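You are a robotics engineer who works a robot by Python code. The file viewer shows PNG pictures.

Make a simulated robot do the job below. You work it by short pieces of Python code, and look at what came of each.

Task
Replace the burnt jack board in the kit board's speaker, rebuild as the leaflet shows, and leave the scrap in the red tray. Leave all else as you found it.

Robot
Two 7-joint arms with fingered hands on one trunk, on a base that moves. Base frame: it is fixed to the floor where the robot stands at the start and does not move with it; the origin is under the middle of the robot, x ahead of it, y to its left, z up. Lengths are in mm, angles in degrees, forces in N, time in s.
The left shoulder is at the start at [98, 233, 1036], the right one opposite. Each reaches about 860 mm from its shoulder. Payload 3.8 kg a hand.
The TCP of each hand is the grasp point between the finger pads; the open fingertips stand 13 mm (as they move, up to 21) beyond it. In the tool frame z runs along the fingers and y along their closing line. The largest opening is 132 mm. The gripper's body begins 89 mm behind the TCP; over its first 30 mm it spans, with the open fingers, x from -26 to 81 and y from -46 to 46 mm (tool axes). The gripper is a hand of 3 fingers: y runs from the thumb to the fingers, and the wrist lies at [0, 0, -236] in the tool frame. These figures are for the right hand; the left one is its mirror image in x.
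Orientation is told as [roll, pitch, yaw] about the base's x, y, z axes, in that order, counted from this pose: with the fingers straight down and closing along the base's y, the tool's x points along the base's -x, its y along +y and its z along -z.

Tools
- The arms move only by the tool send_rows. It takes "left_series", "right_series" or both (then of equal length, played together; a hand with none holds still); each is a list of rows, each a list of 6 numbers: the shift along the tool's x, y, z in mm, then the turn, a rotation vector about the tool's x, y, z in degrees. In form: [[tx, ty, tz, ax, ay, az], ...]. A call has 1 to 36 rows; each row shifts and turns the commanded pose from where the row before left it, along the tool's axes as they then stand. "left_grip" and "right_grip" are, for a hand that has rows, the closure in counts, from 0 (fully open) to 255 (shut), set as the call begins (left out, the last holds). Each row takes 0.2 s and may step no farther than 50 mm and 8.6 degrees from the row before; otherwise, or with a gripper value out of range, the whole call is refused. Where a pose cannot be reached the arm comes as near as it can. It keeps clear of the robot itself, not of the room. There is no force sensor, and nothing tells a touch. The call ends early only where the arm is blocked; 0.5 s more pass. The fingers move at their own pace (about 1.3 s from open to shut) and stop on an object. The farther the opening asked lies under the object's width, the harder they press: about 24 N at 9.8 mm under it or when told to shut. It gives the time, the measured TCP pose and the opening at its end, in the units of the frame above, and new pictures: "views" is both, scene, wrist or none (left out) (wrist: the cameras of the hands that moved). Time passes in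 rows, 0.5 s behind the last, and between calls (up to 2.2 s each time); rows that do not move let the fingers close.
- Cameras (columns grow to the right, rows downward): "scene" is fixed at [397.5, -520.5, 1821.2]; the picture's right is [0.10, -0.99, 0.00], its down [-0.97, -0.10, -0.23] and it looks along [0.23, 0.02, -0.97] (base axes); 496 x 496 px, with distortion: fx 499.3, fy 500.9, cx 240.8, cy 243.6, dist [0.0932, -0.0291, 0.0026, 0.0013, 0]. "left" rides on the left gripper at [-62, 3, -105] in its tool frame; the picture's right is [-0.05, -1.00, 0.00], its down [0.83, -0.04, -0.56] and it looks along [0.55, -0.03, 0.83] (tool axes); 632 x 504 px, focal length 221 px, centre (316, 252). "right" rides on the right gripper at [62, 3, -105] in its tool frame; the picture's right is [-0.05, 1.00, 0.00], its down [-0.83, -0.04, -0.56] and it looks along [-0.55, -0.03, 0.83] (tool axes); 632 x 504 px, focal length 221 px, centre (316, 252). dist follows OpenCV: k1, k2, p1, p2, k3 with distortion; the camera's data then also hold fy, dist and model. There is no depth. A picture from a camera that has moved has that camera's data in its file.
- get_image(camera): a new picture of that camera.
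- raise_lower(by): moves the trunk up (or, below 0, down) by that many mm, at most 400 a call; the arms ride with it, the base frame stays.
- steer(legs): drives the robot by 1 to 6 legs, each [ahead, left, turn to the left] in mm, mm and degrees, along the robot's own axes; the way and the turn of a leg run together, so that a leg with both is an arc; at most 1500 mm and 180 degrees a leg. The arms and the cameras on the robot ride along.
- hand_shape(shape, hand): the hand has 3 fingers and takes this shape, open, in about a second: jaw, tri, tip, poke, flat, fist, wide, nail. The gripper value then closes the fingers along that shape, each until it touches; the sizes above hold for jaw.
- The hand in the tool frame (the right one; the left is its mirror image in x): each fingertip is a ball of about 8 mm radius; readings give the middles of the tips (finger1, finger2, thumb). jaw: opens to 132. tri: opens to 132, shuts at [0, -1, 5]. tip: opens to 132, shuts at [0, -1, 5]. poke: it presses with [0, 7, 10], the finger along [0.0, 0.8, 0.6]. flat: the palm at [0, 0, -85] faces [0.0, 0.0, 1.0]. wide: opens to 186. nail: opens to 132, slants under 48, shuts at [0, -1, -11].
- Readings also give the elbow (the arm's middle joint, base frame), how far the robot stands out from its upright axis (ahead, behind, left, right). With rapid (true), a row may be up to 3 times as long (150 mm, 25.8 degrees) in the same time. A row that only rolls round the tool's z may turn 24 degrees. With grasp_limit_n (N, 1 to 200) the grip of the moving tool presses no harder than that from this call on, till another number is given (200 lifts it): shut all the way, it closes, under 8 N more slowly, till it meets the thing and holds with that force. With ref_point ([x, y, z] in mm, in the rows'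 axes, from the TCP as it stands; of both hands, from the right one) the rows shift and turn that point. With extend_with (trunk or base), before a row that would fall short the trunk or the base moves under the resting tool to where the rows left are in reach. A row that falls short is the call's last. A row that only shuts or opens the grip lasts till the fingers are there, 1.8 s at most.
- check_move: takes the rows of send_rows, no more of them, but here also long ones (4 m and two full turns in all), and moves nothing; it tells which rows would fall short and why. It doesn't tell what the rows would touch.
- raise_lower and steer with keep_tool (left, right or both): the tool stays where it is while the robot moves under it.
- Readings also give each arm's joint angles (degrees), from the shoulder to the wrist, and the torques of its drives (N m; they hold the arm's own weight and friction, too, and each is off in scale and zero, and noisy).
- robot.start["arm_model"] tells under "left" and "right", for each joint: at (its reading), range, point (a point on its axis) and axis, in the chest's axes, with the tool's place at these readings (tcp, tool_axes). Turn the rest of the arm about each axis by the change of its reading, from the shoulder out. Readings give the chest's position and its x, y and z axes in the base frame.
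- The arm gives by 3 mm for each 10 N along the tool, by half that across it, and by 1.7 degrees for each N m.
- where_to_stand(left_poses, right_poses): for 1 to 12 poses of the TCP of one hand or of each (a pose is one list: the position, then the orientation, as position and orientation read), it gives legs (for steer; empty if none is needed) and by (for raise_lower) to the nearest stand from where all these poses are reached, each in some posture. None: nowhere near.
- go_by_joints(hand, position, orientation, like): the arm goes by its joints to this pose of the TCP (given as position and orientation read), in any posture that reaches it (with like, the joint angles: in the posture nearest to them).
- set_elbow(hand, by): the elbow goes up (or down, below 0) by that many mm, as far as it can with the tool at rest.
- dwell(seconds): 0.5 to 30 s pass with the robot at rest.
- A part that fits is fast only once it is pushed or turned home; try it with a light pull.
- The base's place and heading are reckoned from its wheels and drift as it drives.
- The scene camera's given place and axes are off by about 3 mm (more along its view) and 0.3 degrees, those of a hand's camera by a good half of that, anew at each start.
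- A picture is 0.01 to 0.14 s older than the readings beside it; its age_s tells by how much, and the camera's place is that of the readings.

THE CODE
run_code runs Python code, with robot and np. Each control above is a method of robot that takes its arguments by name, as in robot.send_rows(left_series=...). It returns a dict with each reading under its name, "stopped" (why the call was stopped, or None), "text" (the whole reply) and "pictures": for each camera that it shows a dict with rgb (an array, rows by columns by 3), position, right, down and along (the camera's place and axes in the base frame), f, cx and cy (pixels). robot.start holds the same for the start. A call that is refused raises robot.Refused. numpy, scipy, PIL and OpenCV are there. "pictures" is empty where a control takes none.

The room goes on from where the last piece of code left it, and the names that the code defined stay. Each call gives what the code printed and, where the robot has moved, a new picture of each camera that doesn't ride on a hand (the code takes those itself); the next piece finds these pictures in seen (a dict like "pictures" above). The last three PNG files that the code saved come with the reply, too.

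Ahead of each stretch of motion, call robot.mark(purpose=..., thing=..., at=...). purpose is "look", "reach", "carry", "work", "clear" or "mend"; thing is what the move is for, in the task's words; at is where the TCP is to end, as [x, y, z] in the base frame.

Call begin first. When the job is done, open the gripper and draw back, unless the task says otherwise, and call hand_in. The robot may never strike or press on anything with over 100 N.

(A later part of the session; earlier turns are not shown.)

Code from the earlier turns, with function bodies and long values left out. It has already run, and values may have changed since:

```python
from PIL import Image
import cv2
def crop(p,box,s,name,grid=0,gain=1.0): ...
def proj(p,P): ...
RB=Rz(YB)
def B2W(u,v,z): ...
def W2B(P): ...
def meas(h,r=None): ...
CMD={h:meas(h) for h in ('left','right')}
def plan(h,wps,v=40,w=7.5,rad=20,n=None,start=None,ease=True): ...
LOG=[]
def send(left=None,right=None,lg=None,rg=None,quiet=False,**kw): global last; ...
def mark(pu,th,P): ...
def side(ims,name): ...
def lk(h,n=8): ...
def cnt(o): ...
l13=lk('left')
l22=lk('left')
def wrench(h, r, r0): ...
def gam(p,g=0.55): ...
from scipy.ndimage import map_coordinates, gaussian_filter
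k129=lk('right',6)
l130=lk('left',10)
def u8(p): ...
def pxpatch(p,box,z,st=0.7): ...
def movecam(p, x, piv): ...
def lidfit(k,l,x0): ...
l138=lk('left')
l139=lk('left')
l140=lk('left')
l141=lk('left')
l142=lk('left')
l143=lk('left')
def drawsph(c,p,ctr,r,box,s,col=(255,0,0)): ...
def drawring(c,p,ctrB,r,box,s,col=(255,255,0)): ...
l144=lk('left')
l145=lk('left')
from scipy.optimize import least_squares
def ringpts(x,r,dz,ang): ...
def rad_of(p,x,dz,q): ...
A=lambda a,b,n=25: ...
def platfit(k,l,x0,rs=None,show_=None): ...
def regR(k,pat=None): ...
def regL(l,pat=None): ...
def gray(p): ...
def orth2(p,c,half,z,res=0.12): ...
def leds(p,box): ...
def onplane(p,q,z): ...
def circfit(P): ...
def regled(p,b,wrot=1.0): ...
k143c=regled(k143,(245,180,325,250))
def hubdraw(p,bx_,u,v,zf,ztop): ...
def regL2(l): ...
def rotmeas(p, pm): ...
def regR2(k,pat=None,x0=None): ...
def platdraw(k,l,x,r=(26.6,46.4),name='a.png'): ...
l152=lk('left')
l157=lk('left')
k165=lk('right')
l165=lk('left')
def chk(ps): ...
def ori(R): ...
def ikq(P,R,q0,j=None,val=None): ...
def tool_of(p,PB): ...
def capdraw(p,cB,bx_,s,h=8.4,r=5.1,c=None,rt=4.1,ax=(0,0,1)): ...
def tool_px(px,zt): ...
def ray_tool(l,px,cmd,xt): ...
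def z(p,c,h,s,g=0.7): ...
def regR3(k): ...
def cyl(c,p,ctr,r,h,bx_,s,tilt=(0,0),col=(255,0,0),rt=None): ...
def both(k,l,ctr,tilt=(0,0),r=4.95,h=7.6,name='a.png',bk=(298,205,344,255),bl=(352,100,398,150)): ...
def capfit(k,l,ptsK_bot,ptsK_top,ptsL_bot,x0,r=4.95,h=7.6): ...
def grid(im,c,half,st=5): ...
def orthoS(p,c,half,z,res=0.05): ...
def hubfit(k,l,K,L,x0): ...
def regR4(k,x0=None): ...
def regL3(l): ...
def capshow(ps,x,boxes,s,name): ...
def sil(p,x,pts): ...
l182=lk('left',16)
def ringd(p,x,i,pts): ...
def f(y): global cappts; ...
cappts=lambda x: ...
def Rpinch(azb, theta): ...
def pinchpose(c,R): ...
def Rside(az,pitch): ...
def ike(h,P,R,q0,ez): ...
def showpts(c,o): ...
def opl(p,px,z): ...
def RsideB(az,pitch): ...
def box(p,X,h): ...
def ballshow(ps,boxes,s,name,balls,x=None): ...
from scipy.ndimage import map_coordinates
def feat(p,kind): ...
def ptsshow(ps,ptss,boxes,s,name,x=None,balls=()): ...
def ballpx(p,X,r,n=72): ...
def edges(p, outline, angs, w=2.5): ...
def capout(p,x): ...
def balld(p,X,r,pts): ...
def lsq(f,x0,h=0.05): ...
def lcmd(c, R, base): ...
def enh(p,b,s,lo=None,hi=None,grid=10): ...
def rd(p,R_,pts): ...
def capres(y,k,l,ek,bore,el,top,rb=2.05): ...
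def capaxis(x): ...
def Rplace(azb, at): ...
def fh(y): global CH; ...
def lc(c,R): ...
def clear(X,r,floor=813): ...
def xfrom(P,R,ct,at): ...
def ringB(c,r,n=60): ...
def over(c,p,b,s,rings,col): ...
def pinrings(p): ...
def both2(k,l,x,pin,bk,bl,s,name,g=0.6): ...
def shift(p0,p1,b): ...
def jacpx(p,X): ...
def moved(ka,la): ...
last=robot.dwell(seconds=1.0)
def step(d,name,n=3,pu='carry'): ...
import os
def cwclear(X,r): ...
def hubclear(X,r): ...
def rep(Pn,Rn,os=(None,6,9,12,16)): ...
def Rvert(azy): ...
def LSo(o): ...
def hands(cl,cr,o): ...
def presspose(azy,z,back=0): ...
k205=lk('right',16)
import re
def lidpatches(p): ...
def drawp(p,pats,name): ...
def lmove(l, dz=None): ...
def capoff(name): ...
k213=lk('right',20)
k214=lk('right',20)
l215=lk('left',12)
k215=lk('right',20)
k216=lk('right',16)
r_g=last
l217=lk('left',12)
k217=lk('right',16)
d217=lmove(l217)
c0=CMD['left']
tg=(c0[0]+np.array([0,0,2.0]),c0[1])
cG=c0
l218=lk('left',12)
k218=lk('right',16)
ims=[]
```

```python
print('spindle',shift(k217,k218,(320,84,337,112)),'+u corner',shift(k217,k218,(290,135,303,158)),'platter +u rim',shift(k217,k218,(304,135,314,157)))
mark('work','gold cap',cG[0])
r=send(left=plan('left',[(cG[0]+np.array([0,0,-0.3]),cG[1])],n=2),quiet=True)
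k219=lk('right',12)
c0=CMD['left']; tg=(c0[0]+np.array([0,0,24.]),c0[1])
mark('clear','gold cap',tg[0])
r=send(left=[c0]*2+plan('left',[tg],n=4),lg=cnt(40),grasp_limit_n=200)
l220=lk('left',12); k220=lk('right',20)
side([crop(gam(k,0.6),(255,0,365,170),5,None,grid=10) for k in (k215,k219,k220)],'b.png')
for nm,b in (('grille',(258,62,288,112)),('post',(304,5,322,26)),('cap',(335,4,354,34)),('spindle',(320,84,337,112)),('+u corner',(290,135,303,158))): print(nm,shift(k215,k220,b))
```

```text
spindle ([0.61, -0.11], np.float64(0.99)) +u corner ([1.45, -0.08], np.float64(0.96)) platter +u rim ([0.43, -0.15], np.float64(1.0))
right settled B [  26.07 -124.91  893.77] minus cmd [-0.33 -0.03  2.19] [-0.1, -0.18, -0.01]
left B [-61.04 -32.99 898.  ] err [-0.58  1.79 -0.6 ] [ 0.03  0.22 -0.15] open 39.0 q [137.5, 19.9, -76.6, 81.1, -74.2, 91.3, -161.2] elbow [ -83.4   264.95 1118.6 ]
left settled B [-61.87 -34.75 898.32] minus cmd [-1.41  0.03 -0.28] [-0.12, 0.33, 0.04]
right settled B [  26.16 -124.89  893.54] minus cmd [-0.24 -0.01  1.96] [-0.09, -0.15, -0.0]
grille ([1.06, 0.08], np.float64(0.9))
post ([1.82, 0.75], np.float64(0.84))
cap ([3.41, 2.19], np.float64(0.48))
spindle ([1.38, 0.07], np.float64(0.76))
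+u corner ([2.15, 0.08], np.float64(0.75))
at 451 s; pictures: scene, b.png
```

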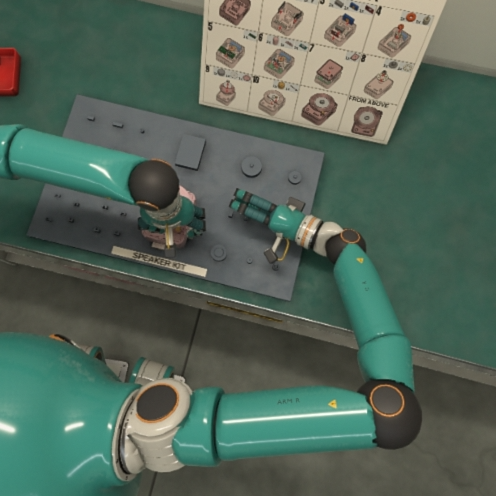

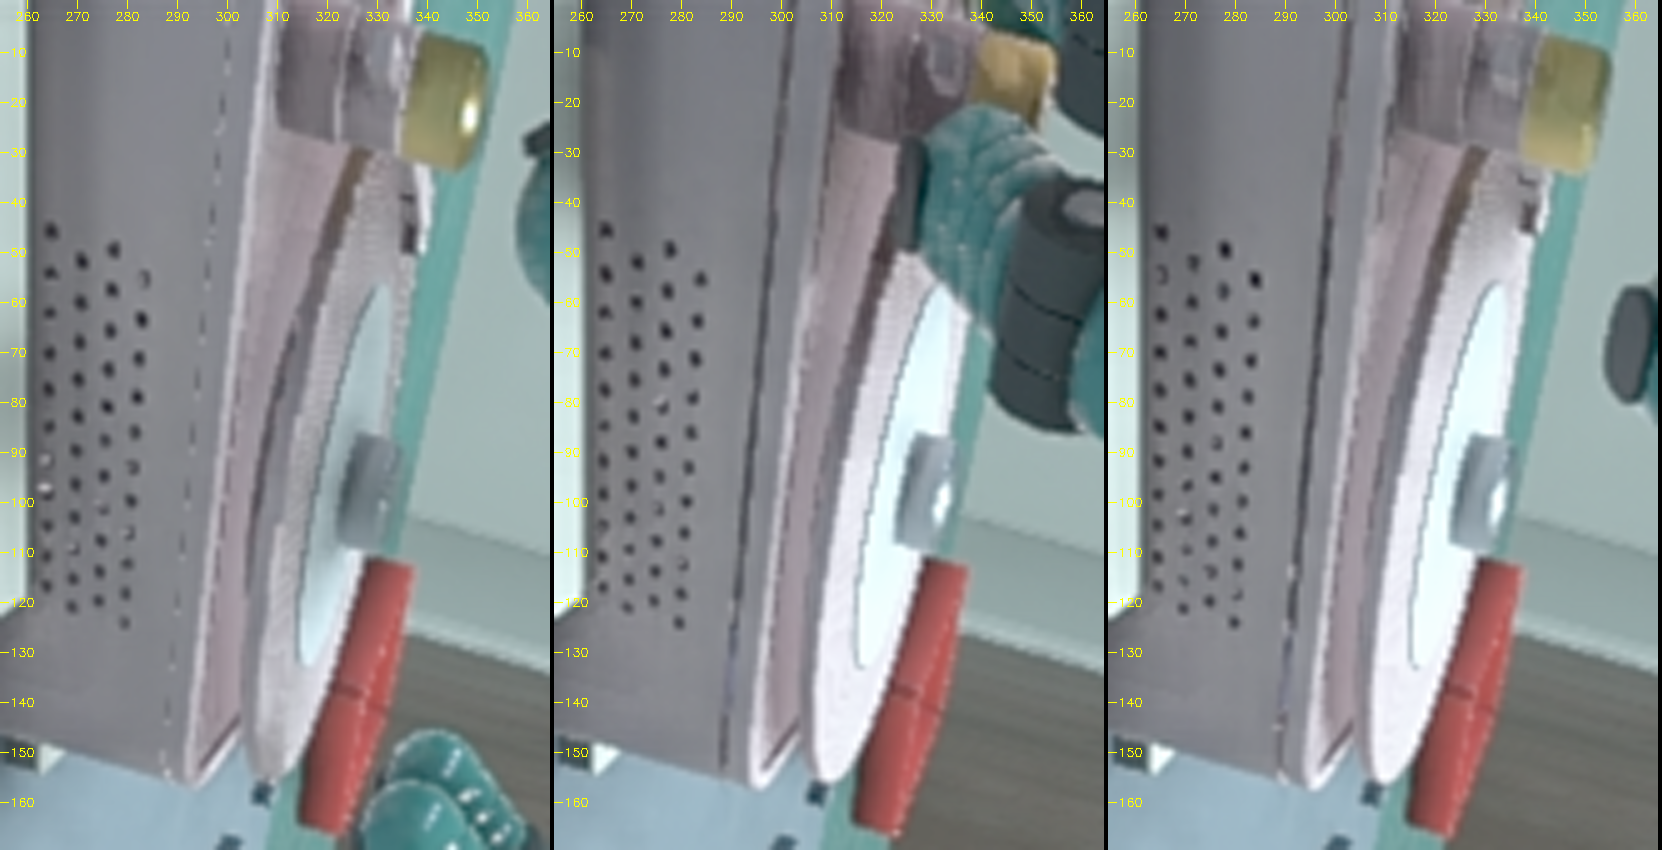

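```python
names=sorted([n for n in globals() if re.fullmatch(r'[lkr]\d+[a-z]?',n) and isinstance(globals()[n],dict) and 'rgb' in globals()[n] and globals()[n]['rgb'] is not None],key=lambda n:int(re.findall(r'\d+',n)[0]))
print([(n,W2B(globals()[n]['position']).round().astype(int).tolist()) for n in names[45:] if int(re.findall(r'\d+',n)[0])<166])
for r_,c_ in LOG:
    if 284<r_['time_s']<350:
        P_,R_=meas('right',r_); print(round(r_['time_s'],1),r_['right_shape'],r_['right_opening'],'cmd',W2B(c_['right'][0]).round(1),'err',(RB.T@(P_-c_['right'][0])).round(1),'yaz',round(np.degrees(np.arctan2(*(RB.T@R_[:,1])[[1,0]]))),'L',r_['left_opening'])
```

```text
, ('l82', [-94, 466, 1042]), ('k83', [129, 278, 983]), ('l83', [-94, 466, 1042]), ('k84', [87, 295, 925]), ('k85', [77, 289, 918]), ('k86', [77, 289, 918]), ('l86', [-94, 466, 1042]), ('k87', [64, 272, 919]), ('k88', [64, 272, 920]), ('k89', [63, 271, 917]), ('k90', [63, 271, 916]), ('k91', [63, 271, 940]), ('l91', [-94, 466, 1042]), ('k92', [167, 450, 952]), ('k93', [154, 438, 991]), ('k94', [-78, 263, 965]), ('l94', [-94, 466, 1042]), ('k95', [-77, 265, 946]), ('l95', [-94, 466, 1042]), ('k96', [-77, 264, 945]), ('k97', [-77, 264, 949]), ('k98', [-77, 264, 963]), ('k99', [8, 12, 983]), ('l99', [-24, 161, 952]), ('k100', [7, 12, 961]), ('l100', [-24, 103, 930]), ('k100s', [9, 11, 960]), ('l100s', [-24, 103, 930]), ('k101', [5, 13, 956]), ('l101', [-24, 103, 930]), ('l101s', [-24, 103, 930]), ('k101s', [6, 13, 955]), ('k102', [5, 13, 952]), ('l102', [-24, 103, 930]), ('k103', [5, 13, 950]), ('k104', [6, 13, 959]), ('l104', [-24, 103, 930]), ('k104s', [8, 13, 960]), ('l104s', [-24, 103, 930]), ('k105', [3, 22, 951]), ('k106', [11, 22, 978]), ('l106', [-24, 103, 930]), ('k107', [94, 85, 947]), ('k108', [93, 86, 931]),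 ('k109', [94, 87, 932]), ('k110', [94, 87, 944]), ('k111', [-51, -63, 959]), ('l111', [-24, 103, 930]), ('k112', [-51, -62, 953]), ('l112', [-24, 103, 930]), ('k113', [-51, -62, 947]), ('l113', [-24, 103, 930]), ('k114', [-51, -62, 946]), ('l114', [-24, 103, 930]), ('k115', [-51, -62, 951]), ('l115', [-24, 103, 930]), ('k116', [-51, -62, 948]), ('l116', [-24, 103, 930]), ('k117', [-51, -62, 943]), ('l117', [-24, 103, 930]), ('k118', [-51, -62, 948]), ('l118', [-24, 103, 930]), ('k119', [-51, -63, 975]), ('l119', [-24, 103, 930]), ('k120', [147, 106, 946]), ('k121', [145, 106, 934]), ('k122', [146, 107, 934]), ('k123', [146, 107, 934]), ('k124', [146, 107, 944]), ('k125', [-68, -75, 964]), ('l125', [-24, 103, 930]), ('k125s', [-69, -76, 963]), ('k126', [-70, -73, 960]), ('l126', [-24, 103, 930]), ('k127', [-71, -73, 956]), ('l127', [-24, 103, 930]), ('k128', [-63, -65, 989]), ('l128', [-24, 103, 930]), ('l129', [-24, 103, 930]), ('k129', [8, -58, 971]), ('l130', [-24, 103, 930]), ('k131', [194, -3, 959]), ('l131', [-24, 103, 930]), ('k132', [193, -3, 937]), ('k133', [193, -3, 937]), ('k134', [41, -6, 980]), ('l134', [-24, 103, 930]), ('l134c', [-24, 101, 928]), ('k134c', [41, -6, 983]), ('k135', [41, -8, 969]), ('l135', [-24, 103, 930]), ('k135c', [42, -8, 971]), ('l135c', [-24, 101, 928]), ('k136', [41, -8, 964]), ('l136', [-24, 103, 930]), ('k136c', [42, -8, 967]), ('l136c', [-24, 101, 928]), ('k137', [41, -8, 959]), ('l137', [-24, 103, 930]), ('k137c', [42, -9, 963]), ('l137c', [-24, 101, 929]), ('k138', [41, -7, 957]), ('l138', [-24, 103, 930]), ('k138c', [42, -8, 960]), ('l138c', [-24, 101, 929]), ('k139', [38, -4, 981]), ('l139', [-24, 103, 930]), ('k139c', [40, -4, 983]), ('l139c', [-24, 101, 928]), ('k140', [37, -3, 965]), ('l140', [-24, 103, 930]), ('k140c', [38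, -3, 976]), ('l140c', [-24, 101, 928]), ('k141', [39, -3, 963]), ('l141', [-24, 103, 930]), ('k141c', [40, -5, 965]), ('l141c', [-24, 101, 928]), ('k142', [39, -3, 966]), ('l142', [-24, 103, 930]), ('k142c', [41, -5, 967]), ('l142c', [-24, 101, 929]), ('k143', [51, -23, 994]), ('l143', [-24, 103, 930]), ('k143c', [51, -22, 993]), ('k144', [50, -29, 979]), ('l144', [-24, 103, 930]), ('k144c', [50, -29, 984]), ('k145', [187, -140, 963]), ('l145', [-24, 103, 930]), ('l145c', [-25, 106, 932]), ('k146', [185, -139, 939]), ('k147', [186, -139, 938]), ('k148', [50, 1, 986]), ('l148', [-24, 103, 930]), ('k148c', [49, 1, 986]), ('l148c', [-24, 105, 932]), ('k149', [48, -2, 980]), ('l149', [-24, 103, 930]), ('k149c', [47, -1, 980]), ('l149c', [-24, 105, 932]), ('k150', [49, -2, 975]), ('l150', [-24, 103, 930]), ('k150c', [48, -2, 975]), ('l150c', [-24, 105, 932]), ('k151', [49, -2, 970]), ('l151', [-24, 103, 930]), ('k151c', [48, -1, 970]), ('l151c', [-24, 105, 932]), ('k152', [50, -32, 995]), ('l152', [-24, 103, 930]), ('l152c', [-24, 105, 932]), ('k153', [49, -33, 982]), ('l153', [-24, 103, 930]), ('k154', [49, -1, 970]), ('l154', [-24, 103, 930]), ('k154c', [48, -2, 970]), ('l154c', [-24, 105, 932]), ('k155', [49, -1, 973]), ('l155', [-24, 103, 930]), ('k155c', [48, -1, 972]), ('l155c', [-24, 105, 932]), ('k156', [49, -1, 975]), ('l156', [-24, 103, 930]), ('k156c', [48, -1, 972]), ('l156c', [-24, 105, 932]), ('l157', [-24, 103, 930]), ('k157', [41, -149, 1012]), ('l157c', [-24, 105, 932]), ('k158', [11, -192, 942]), ('k159', [10, -193, 927]), ('k160', [10, -193, 927]), ('k161', [10, -193, 939]), ('k162', [-65, -72, 979]), ('l162', [-24, 103, 930]), ('l162c', [-24, 105, 933]), ('k163', [-65, -72, 972]), ('l163', [-24, 103, 930]), ('k164', [-66, -72, 966]), ('l164', [-24, 103, 930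]), ('k165', [-66, -72, 992]), ('l165', [-24, 103, 930]), ('l165c', [-24, 105, 932])]
285.7 nail 0.0 cmd [-66.6 -13.3 857.2] err [ 1.1 -0.9 -1.1] yaz 180 L 103.7
286.6 nail 0.0 cmd [-68.1 -10.6 853.2] err [ 1.  -0.8  0. ] yaz 180 L 103.7
287.9 nail 0.0 cmd [-68.6 -10.5 848.7] err [ 2.4 -0.6  1.6] yaz 180 L 103.7
288.3 nail 0.0 cmd [-68.6 -10.5 847.9] err [ 1.  -1.1  0.9] yaz 180 L 103.7
290.5 nail 12.2 cmd [-60.6  -2.5 881.9] err [ 0.7 -1.6  0.3] yaz 180 L 103.7
294.6 jaw 96.0 cmd [-54.  -57.1 863.5] err [ 1.3 -0.6  0.1] yaz -91 L 103.7
295.9 jaw 95.3 cmd [-53.5 -59.1 851.5] err [0.8 0.6 7.7] yaz -90 L 103.7
298.2 jaw 98.4 cmd [131.7  -2.7 852.2] err [0.4 0.  0.5] yaz -91 L 103.7
299.3 jaw 98.4 cmd [130.7  -2.2 829.7] err [ 1.5 -0.9  1. ] yaz -91 L 103.7
300.6 jaw 79.6 cmd [130.7  -2.2 829.7] err [ 1.5 -0.9  1.2] yaz -91 L 103.7
303.2 jaw 77.6 cmd [-21.3  -5.8 872.6] err [ 0.7 -1.  -0.2] yaz -90 L 103.7
304.4 jaw 77.6 cmd [-21.6  -4.9 862.1] err [ 0.1 -0.2 -0.4] yaz -90 L 103.7
305.6 jaw 77.7 cmd [-22.1  -4.9 857.5] err [ 0.8 -0.2  0.1] yaz -90 L 103.7
306.7 jaw 78.6 cmd [-21.9  -4.8 852.5] err [ 0.1 -1.1  1.5] yaz -90 L 103.7
307.8 jaw 78.7 cmd [-21.8  -4.3 849.9] err [ 0.5 -0.1  2.2] yaz -90 L 103.7
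309.3 jaw 92.7 cmd [-23.5  -3.  874. ] err [ 0.1  0.7 -0.1] yaz -91 L 103.7
312.5 jaw 52.6 cmd [-24.5  -2.8 858. ] err [1.4 1.6 8.2] yaz -91 L 103.7
313.6 jaw 50.8 cmd [-23.5  -3.  869.5] err [-0.7 -1.6 -0.1] yaz -91 L 103.7
315.9 jaw 92.0 cmd [-22.5  -2.8 855.6] err [-0.  -0.   0.2] yaz -91 L 102.7
317.0 jaw 82.1 cmd [-22.5  -2.8 855.6] err [-0.1 -0.1  0.3] yaz -91 L 102.7
318.2 jaw 80.1 cmd [-22.5  -2.8 859.1] err [ 1.  -0.8 -1.3] yaz -91 L 102.7
319.5 jaw 93.7 cmd [-22.5  -2.8 873.1] err [ 0.1 -0.1  0.7] yaz -91 L 102.7
321.0 jaw 41.8 cmd [-11.1 -22.3 886.5] err [-0.   0.3 -0.4] yaz -91 L 102.7
323.4 jaw 44.0 cmd [-12.4 -28.9 871.5] err [-0.6  0.9  6.7] yaz -91 L 102.7
324.5 jaw 44.0 cmd [-12.4 -28.9 885.5] err [ 0.5 -0.4 -0.1] yaz -91 L 102.7
326.3 jaw 106.3 cmd [ 124.8 -139.1  856. ] err [ 1.8 -0.1  0.3] yaz -90 L 102.7
327.6 jaw 106.3 cmd [ 123.2 -138.6  832. ] err [0.7 0.2 0.3] yaz -90 L 102.7
328.0 jaw 106.3 cmd [ 123.6 -138.9  830.8] err [1.1 0.6 0.4] yaz -90 L 102.7
329.5 jaw 82.5 cmd [ 123.6 -138.9  830.8] err [0.8 0.6 0.4] yaz -90 L 103.4
333.1 jaw 79.2 cmd [-12.    1.6 879. ] err [ 0.  -0.7  0. ] yaz -90 L 103.5
334.3 jaw 79.2 cmd [-13.7  -1.  873.2] err [ 1.   0.7 -0.1] yaz -90 L 103.4
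335.6 jaw 79.2 cmd [-13.1  -1.3 868. ] err [0.3 0.2 0.2] yaz -90 L 103.5
336.7 jaw 79.2 cmd [-13.4  -1.  863. ] err [1.3 0.1 0. ] yaz -90 L 103.5
339.2 jaw 101.9 cmd [-13.4  -1.  880. ] err [0.7 0.6 1.2] yaz -90 L 103.5
340.7 jaw 46.4 cmd [-12.2 -31.3 887.5] err [-0.5 -0.8  1.2] yaz -91 L 103.5
342.6 jaw 43.0 cmd [-12.8 -32.8 874.7] err [0.4 1.9 8. ] yaz -91 L 103.5
343.9 jaw 43.9 cmd [-12.8 -32.8 887.7] err [0.9 0.7 0.5] yaz -91 L 103.5
345.6 jaw 101.5 cmd [-13.   -0.3 863.3] err [-0.3 -1.  -1.1] yaz -90 L 103.5
346.9 jaw 82.6 cmd [-13.   -0.3 863.3] err [-0.3 -1.2 -0.8] yaz -90 L 103.5
348.0 jaw 81.2 cmd [-13.   -0.3 866.3] err [ 0.8  0.8 -1.6] yaz -90 L 103.5
348.7 jaw 81.1 cmd [-13.   -0.3 867.8] err [ 0.9 -0.6 -1.8] yaz -90 L 103.5
349.6 jaw 81.1 cmd [-13.   -0.3 864.2] err [ 0.3 -0.8 -0.1] yaz -90 L 103.5
at 451 s; pictures: none, as the robot has not moved
```

```python
side([crop(gam(k129,0.7),(170,90,470,350),3,None,grid=20),crop(gam(l130,0.7),(190,110,450,370),3,None,grid=20)],'a.png')
def vs(ims,name):
    w=max(i.shape[1] for i in ims); Image.fromarray(np.vstack([np.pad(i,((0,3),(0,w-i.shape[1]),(0,0))) for i in ims])).save(name)
vs([crop(gam(l,0.7),(195,215,445,275),6,None,grid=20) for l in (l138,l139,l140,l141)],'b.png')
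vs([crop(gam(l,0.7),(195,215,445,275),6,None,grid=20) for l in (l142,l143,l13,l182)],'c.png')
```

```text
at 451 s; pictures: a.png, b.png, c.png
```

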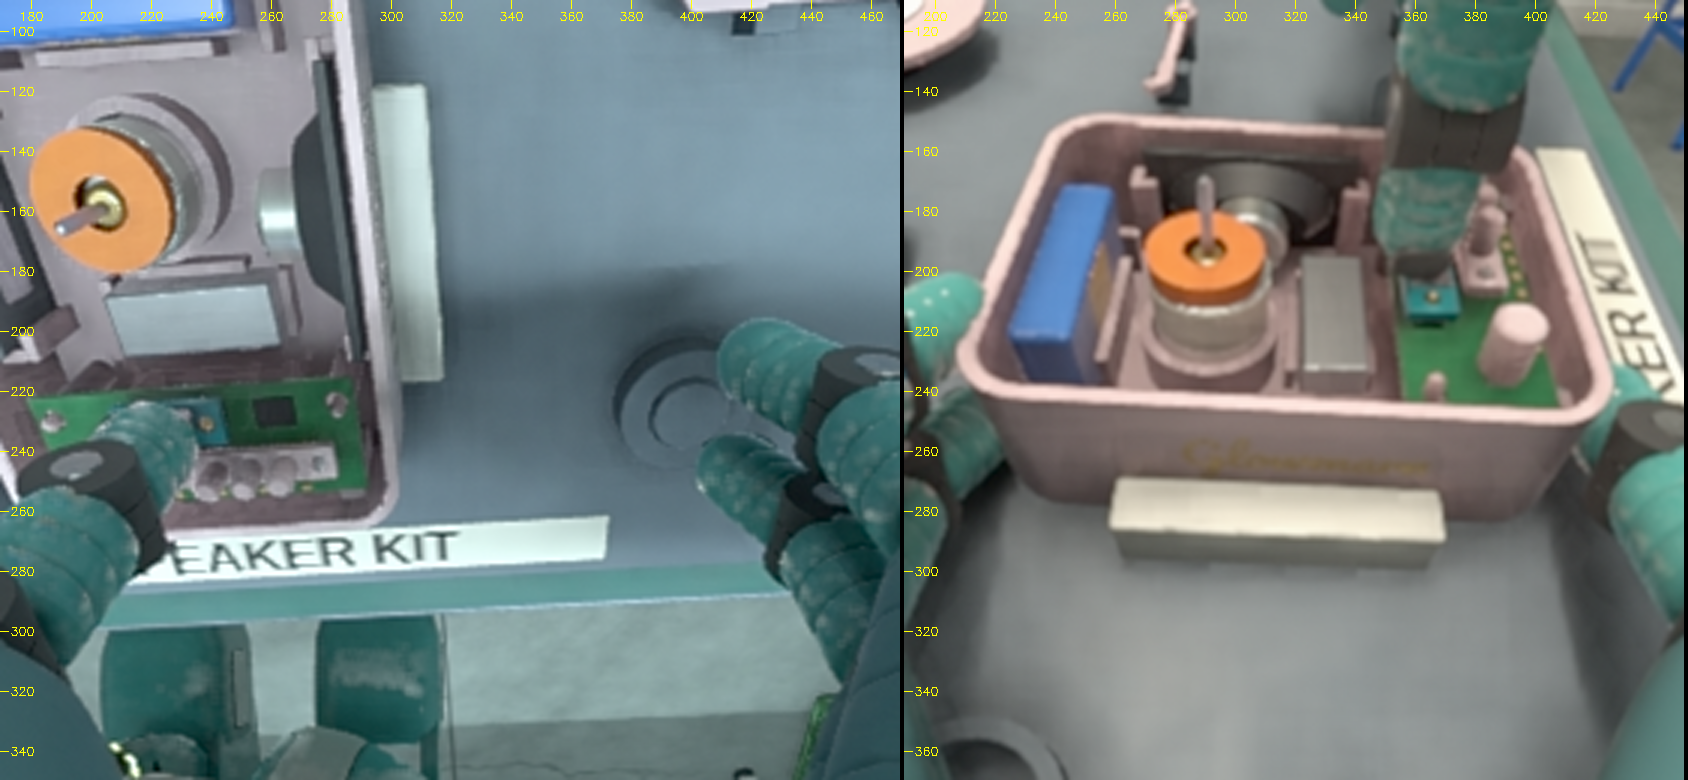

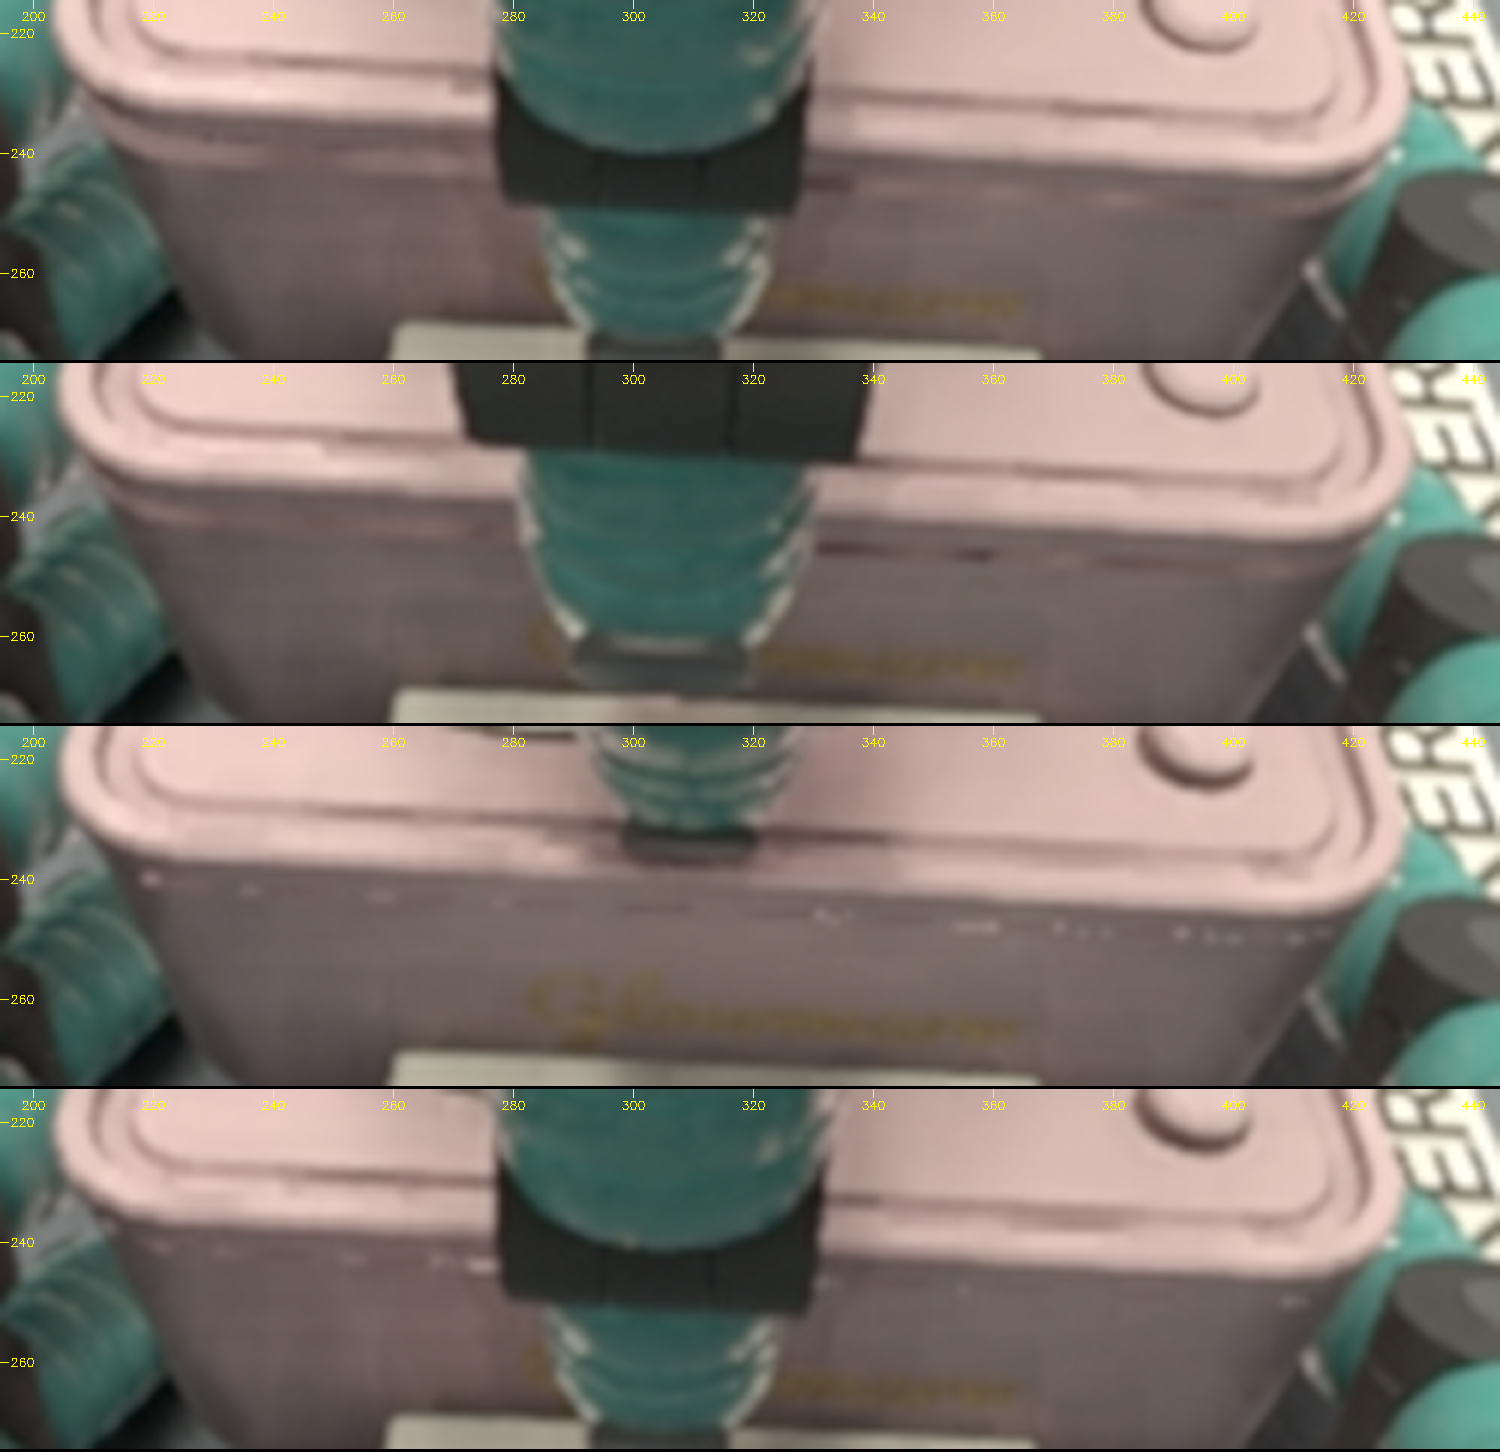

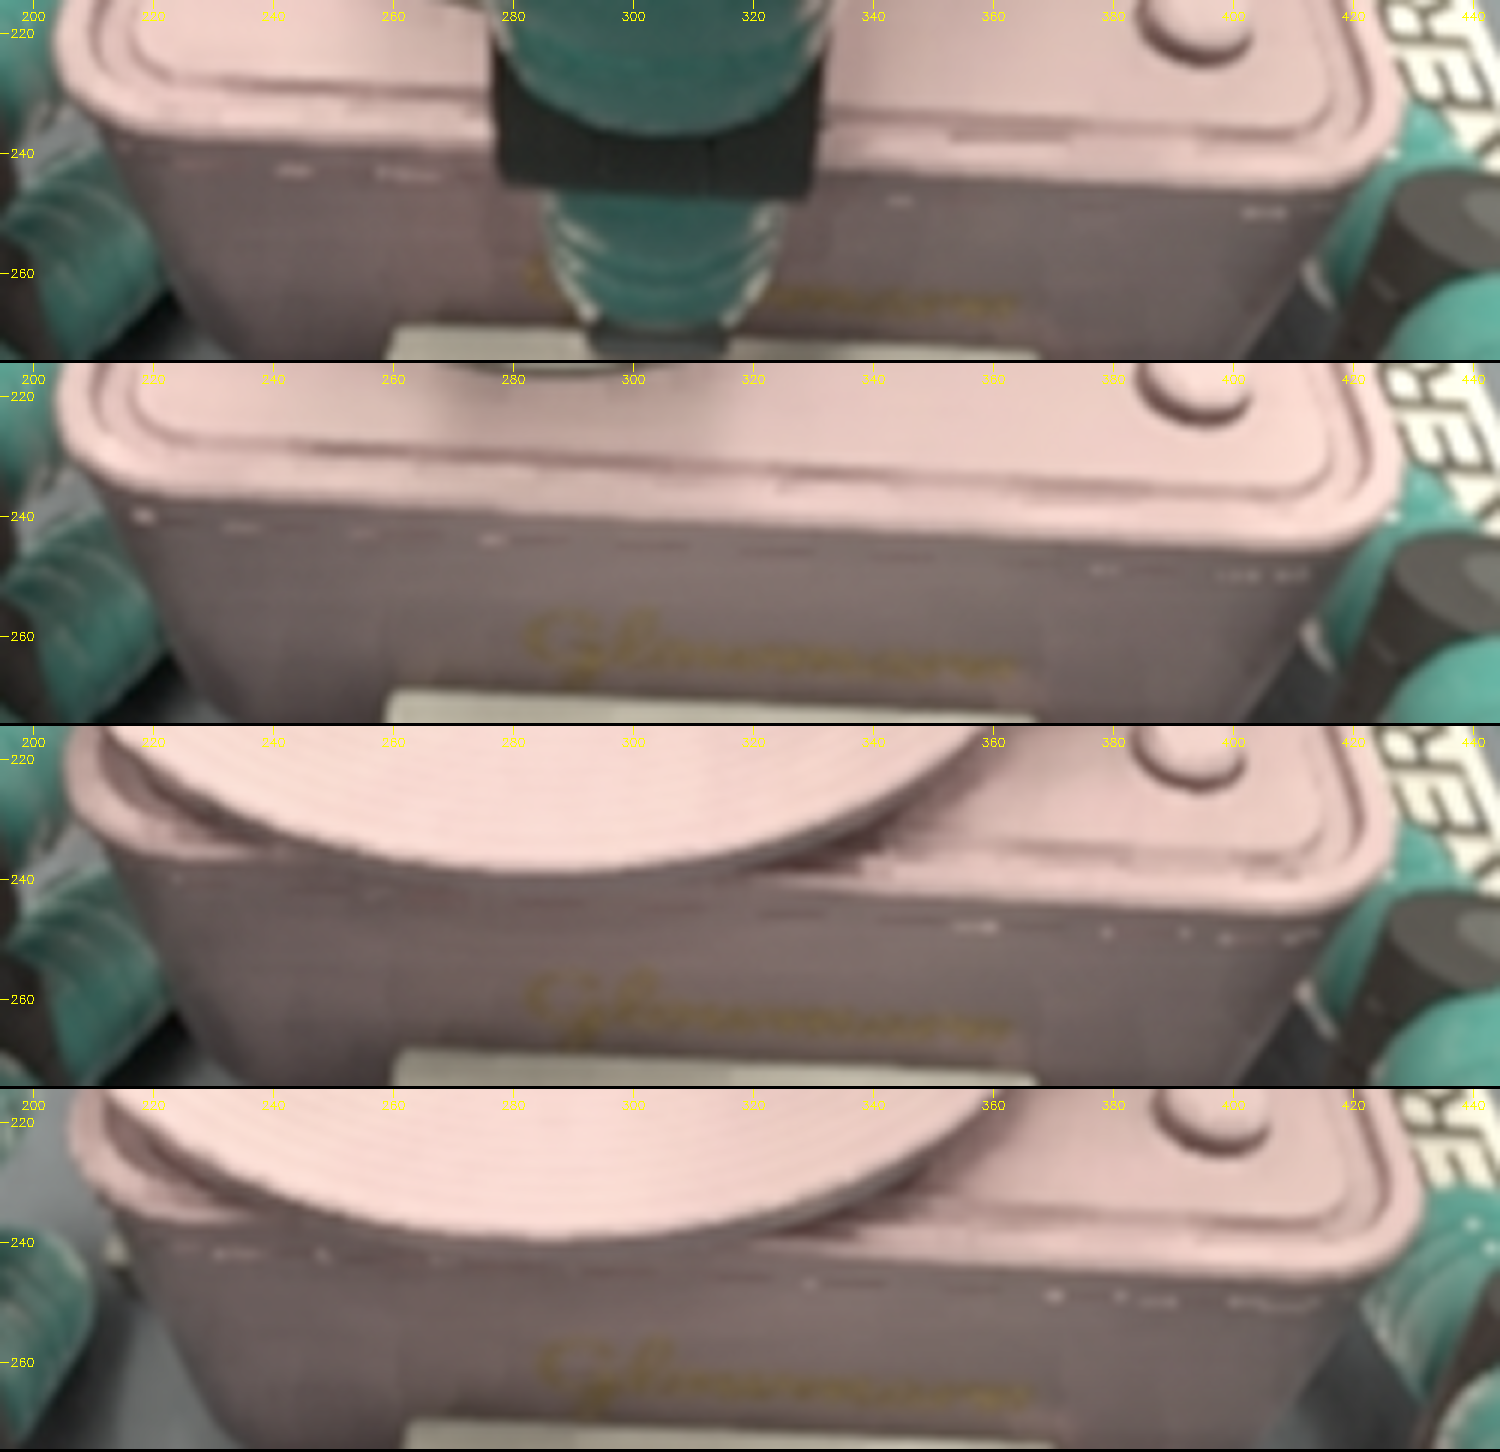

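```python
from scipy.ndimage import gaussian_laplace
def shift2(p0,p1,b):
    # edge-based, robust to changing light
    def prep(p):
        g=np.log(gaussian_filter(p['rgb'].astype(float),(0.8,0.8,0))+12); return np.concatenate([np.gradient(g,axis=1),np.gradient(g,axis=0)],2)
    a=prep(p0); c=prep(p1); xs,ys=np.meshgrid(np.arange(b[0],b[2]),np.arange(b[1],b[3])); ref=a[ys,xs].ravel(); ref=ref/np.linalg.norm(ref)
    def f(d):
        v=np.stack([map_coordinates(c[...,i],[ys+d[1],xs+d[0]],order=1,mode='nearest') for i in range(6)],2).ravel(); return v/np.linalg.norm(v)-ref
    best=min((np.sum(f((i,j))**2),i,j) for i in range(-4,5) for j in range(-3,4))
    s=least_squares(f,np.array(best[1:],float)+0.01,jac=lambda y:np.array([(f(y+e*0.15)-f(y-e*0.15))/0.3 for e in np.eye(2)]).T)
    return s.x,1-0.5*np.sum(s.fun**2)
BX={'grille':(261,44,288,126),'rim-u':(302,5,311,45),'rim+u':(290,120,300,158),'spindle':(320,84,337,112),'label':(312,100,324,136),'platter+u':(303,130,322,157)}
print(list(BX))
for n in ('206','207','208','212','213','214','215','216','217','218','219','220'):
    k=globals()['k'+n]; g=shift2(k205,k,BX['grille'])[0]
    print(n,np.round(g,2),[f"{(lambda r:(r[0][0]-g[0]))(shift2(k205,k,b)):.2f}" for nm,b in list(BX.items())[1:]])
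side([crop(gam(l,0.7),b,4,None,grid=20) for l,b in ((l220,(255,140,455,340)),(l215,(250,180,450,380)))],'a.png')
```

```text
['grille', 'rim-u', 'rim+u', 'spindle', 'label', 'platter+u']
206 [-0.6   0.69] ['0.47', '0.09', '-4.30', '-0.71', '0.27']
207 [-0.6   0.15] ['-0.27', '0.15', '0.56', '0.22', '0.29']
208 [-0.29  0.16] ['-0.05', '0.03', '0.02', '0.12', '0.17']
212 [-0.3   0.63] ['-0.78', '0.02', '-0.02', '-0.04', '0.08']
213 [-0.35  0.61] ['0.64', '-0.16', '-0.22', '0.10', '0.36']
214 [-0.74  1.33] ['0.50', '-0.19', '-0.20', '0.06', '0.51']
215 [-0.75  0.62] ['0.07', '-0.21', '-0.17', '0.14', '0.44']
216 [-0.32  0.75] ['0.01', '-0.13', '0.05', '0.09', '0.15']
217 [-0.5   0.96] ['-0.56', '-0.00', '0.17', '0.15', '0.25']
218 [-0.35  0.67] ['2.34', '1.40', '0.69', '0.52', '0.47']
219 [-0.34  0.69] ['1.35', '1.25', '0.65', '0.52', '0.48']
220 [-0.02  0.76] ['2.07', '1.48', '0.52', '0.57', '0.46']
at 451 s; pictures: a.png
```

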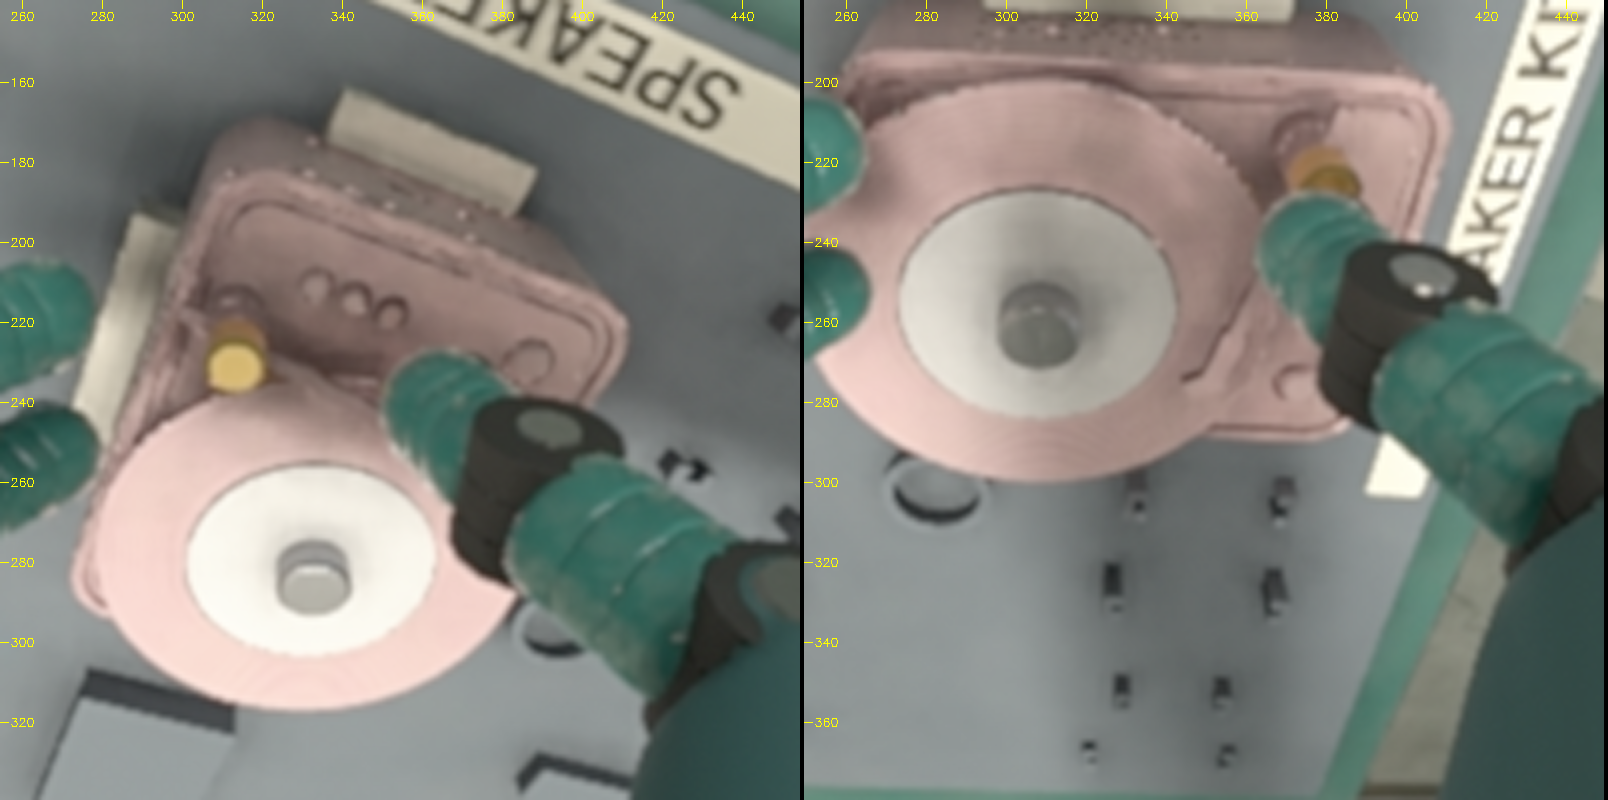

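```python
b=(262,120,332,205)
side([crop(gam(l,0.7),b,6,None,grid=10) for l in (l139,l143,l144,l145)],'a.png')
print('hub 143->145',shift2(l143,l145,(272,160,312,196)),'lid',shift2(l143,l145,(340,215,425,245)),'shell text',shift2(l143,l145,(280,255,366,270)))
print('lid 139->143',shift2(l139,l143,(340,215,425,243)),shift2(l139,l143,(205,215,265,236)),'shell',shift2(l139,l143,(330,255,366,272)))
side([crop(gam(l,0.7),b,6,None,grid=10) for l in (l13,l152,l157,l165)],'b.png')
print('spindle orig->165',shift2(l22,l165,(274,148,308,181)),'152->157',shift2(l152,l157,(274,148,308,181)),'shell',shift2(l22,l165,(280,255,366,270)))
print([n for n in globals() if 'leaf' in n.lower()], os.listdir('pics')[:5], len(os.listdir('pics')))
```

```text
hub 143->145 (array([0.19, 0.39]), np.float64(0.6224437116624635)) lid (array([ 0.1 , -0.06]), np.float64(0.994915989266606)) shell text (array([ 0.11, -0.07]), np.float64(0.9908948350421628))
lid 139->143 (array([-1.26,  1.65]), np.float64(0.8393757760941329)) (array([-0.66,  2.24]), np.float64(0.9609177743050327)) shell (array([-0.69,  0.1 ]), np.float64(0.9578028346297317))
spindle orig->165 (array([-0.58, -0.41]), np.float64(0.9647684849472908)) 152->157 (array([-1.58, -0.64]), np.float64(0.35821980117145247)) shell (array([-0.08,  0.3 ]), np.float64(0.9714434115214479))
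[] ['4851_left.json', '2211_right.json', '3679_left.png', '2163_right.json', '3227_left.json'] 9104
at 451 s; pictures: a.png, b.png
```

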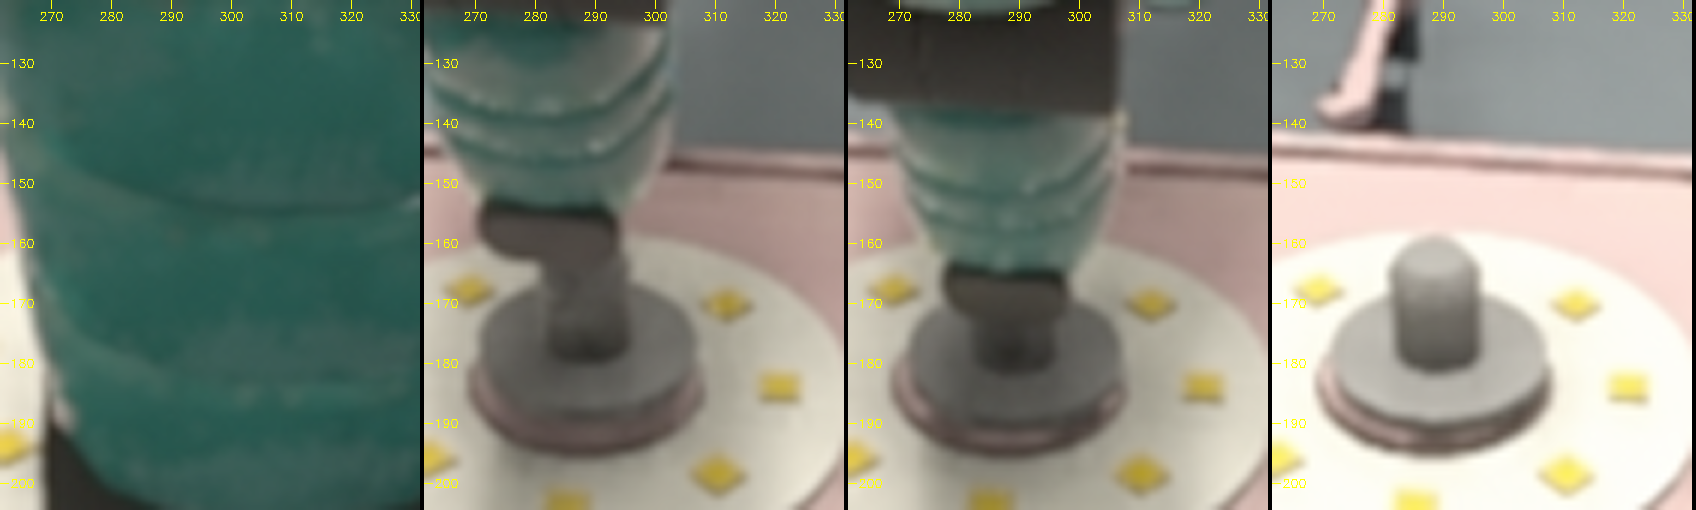

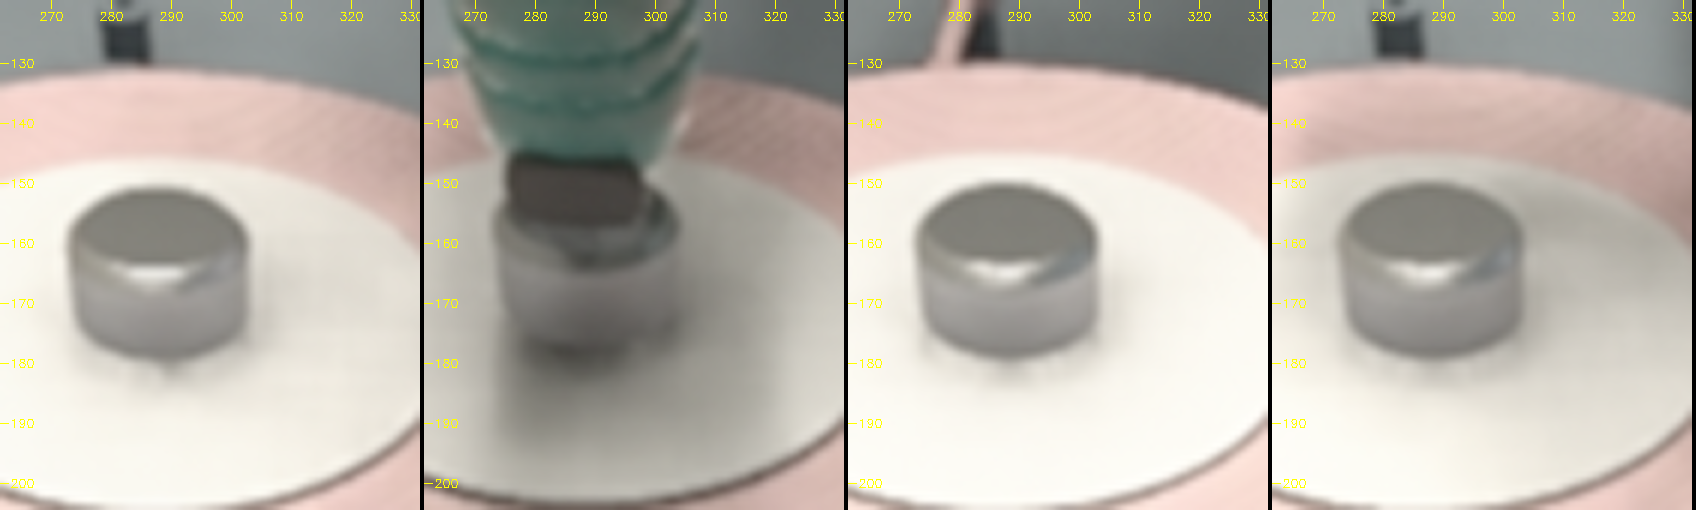

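```python
def orth(p,z,name=None,u0=-100,u1=50,v0=-60,v1=60,s=7):
    us=np.arange(u0,u1,1/s); vs_=np.arange(v1,v0,-1/s); U_,V_=np.meshgrid(us,vs_)
    X=B2W(0,0,0)+np.stack([U_,V_,np.full_like(U_,z)],-1).reshape(-1,3)@RB.T
    q=proj(p,X).reshape(U_.shape+(2,)).astype(np.float32); c=cv2.remap(u8(gam(p,0.75)),q[...,0],q[...,1],cv2.INTER_CUBIC).copy()
    for u in range(u0,u1,10): x=int((u-u0)*s); cv2.line(c,(x,0),(x,10),(255,255,0),1); cv2.putText(c,str(u),(x-12,22),0,0.4,(255,255,0),1)
    for v in range(v0,v1,10): y=int((v1-v)*s); cv2.line(c,(0,y),(10,y),(255,255,0),1); cv2.putText(c,str(v),(12,y+4),0,0.4,(255,255,0),1)
    for u in range(u0,u1,10):
        for v in range(v0,v1,10): cv2.circle(c,(int((u-u0)*s),int((v1-v)*s)),1,(0,0,255),-1)
    return c
side([orth(l220,854.3,s=6),orth(l215,853.2,s=6)],'a.png')
side([orth(k143c,853.2,s=6),orth(k165,853.2,s=6)],'b.png')
```

```text
at 451 s; pictures: a.png, b.png
```

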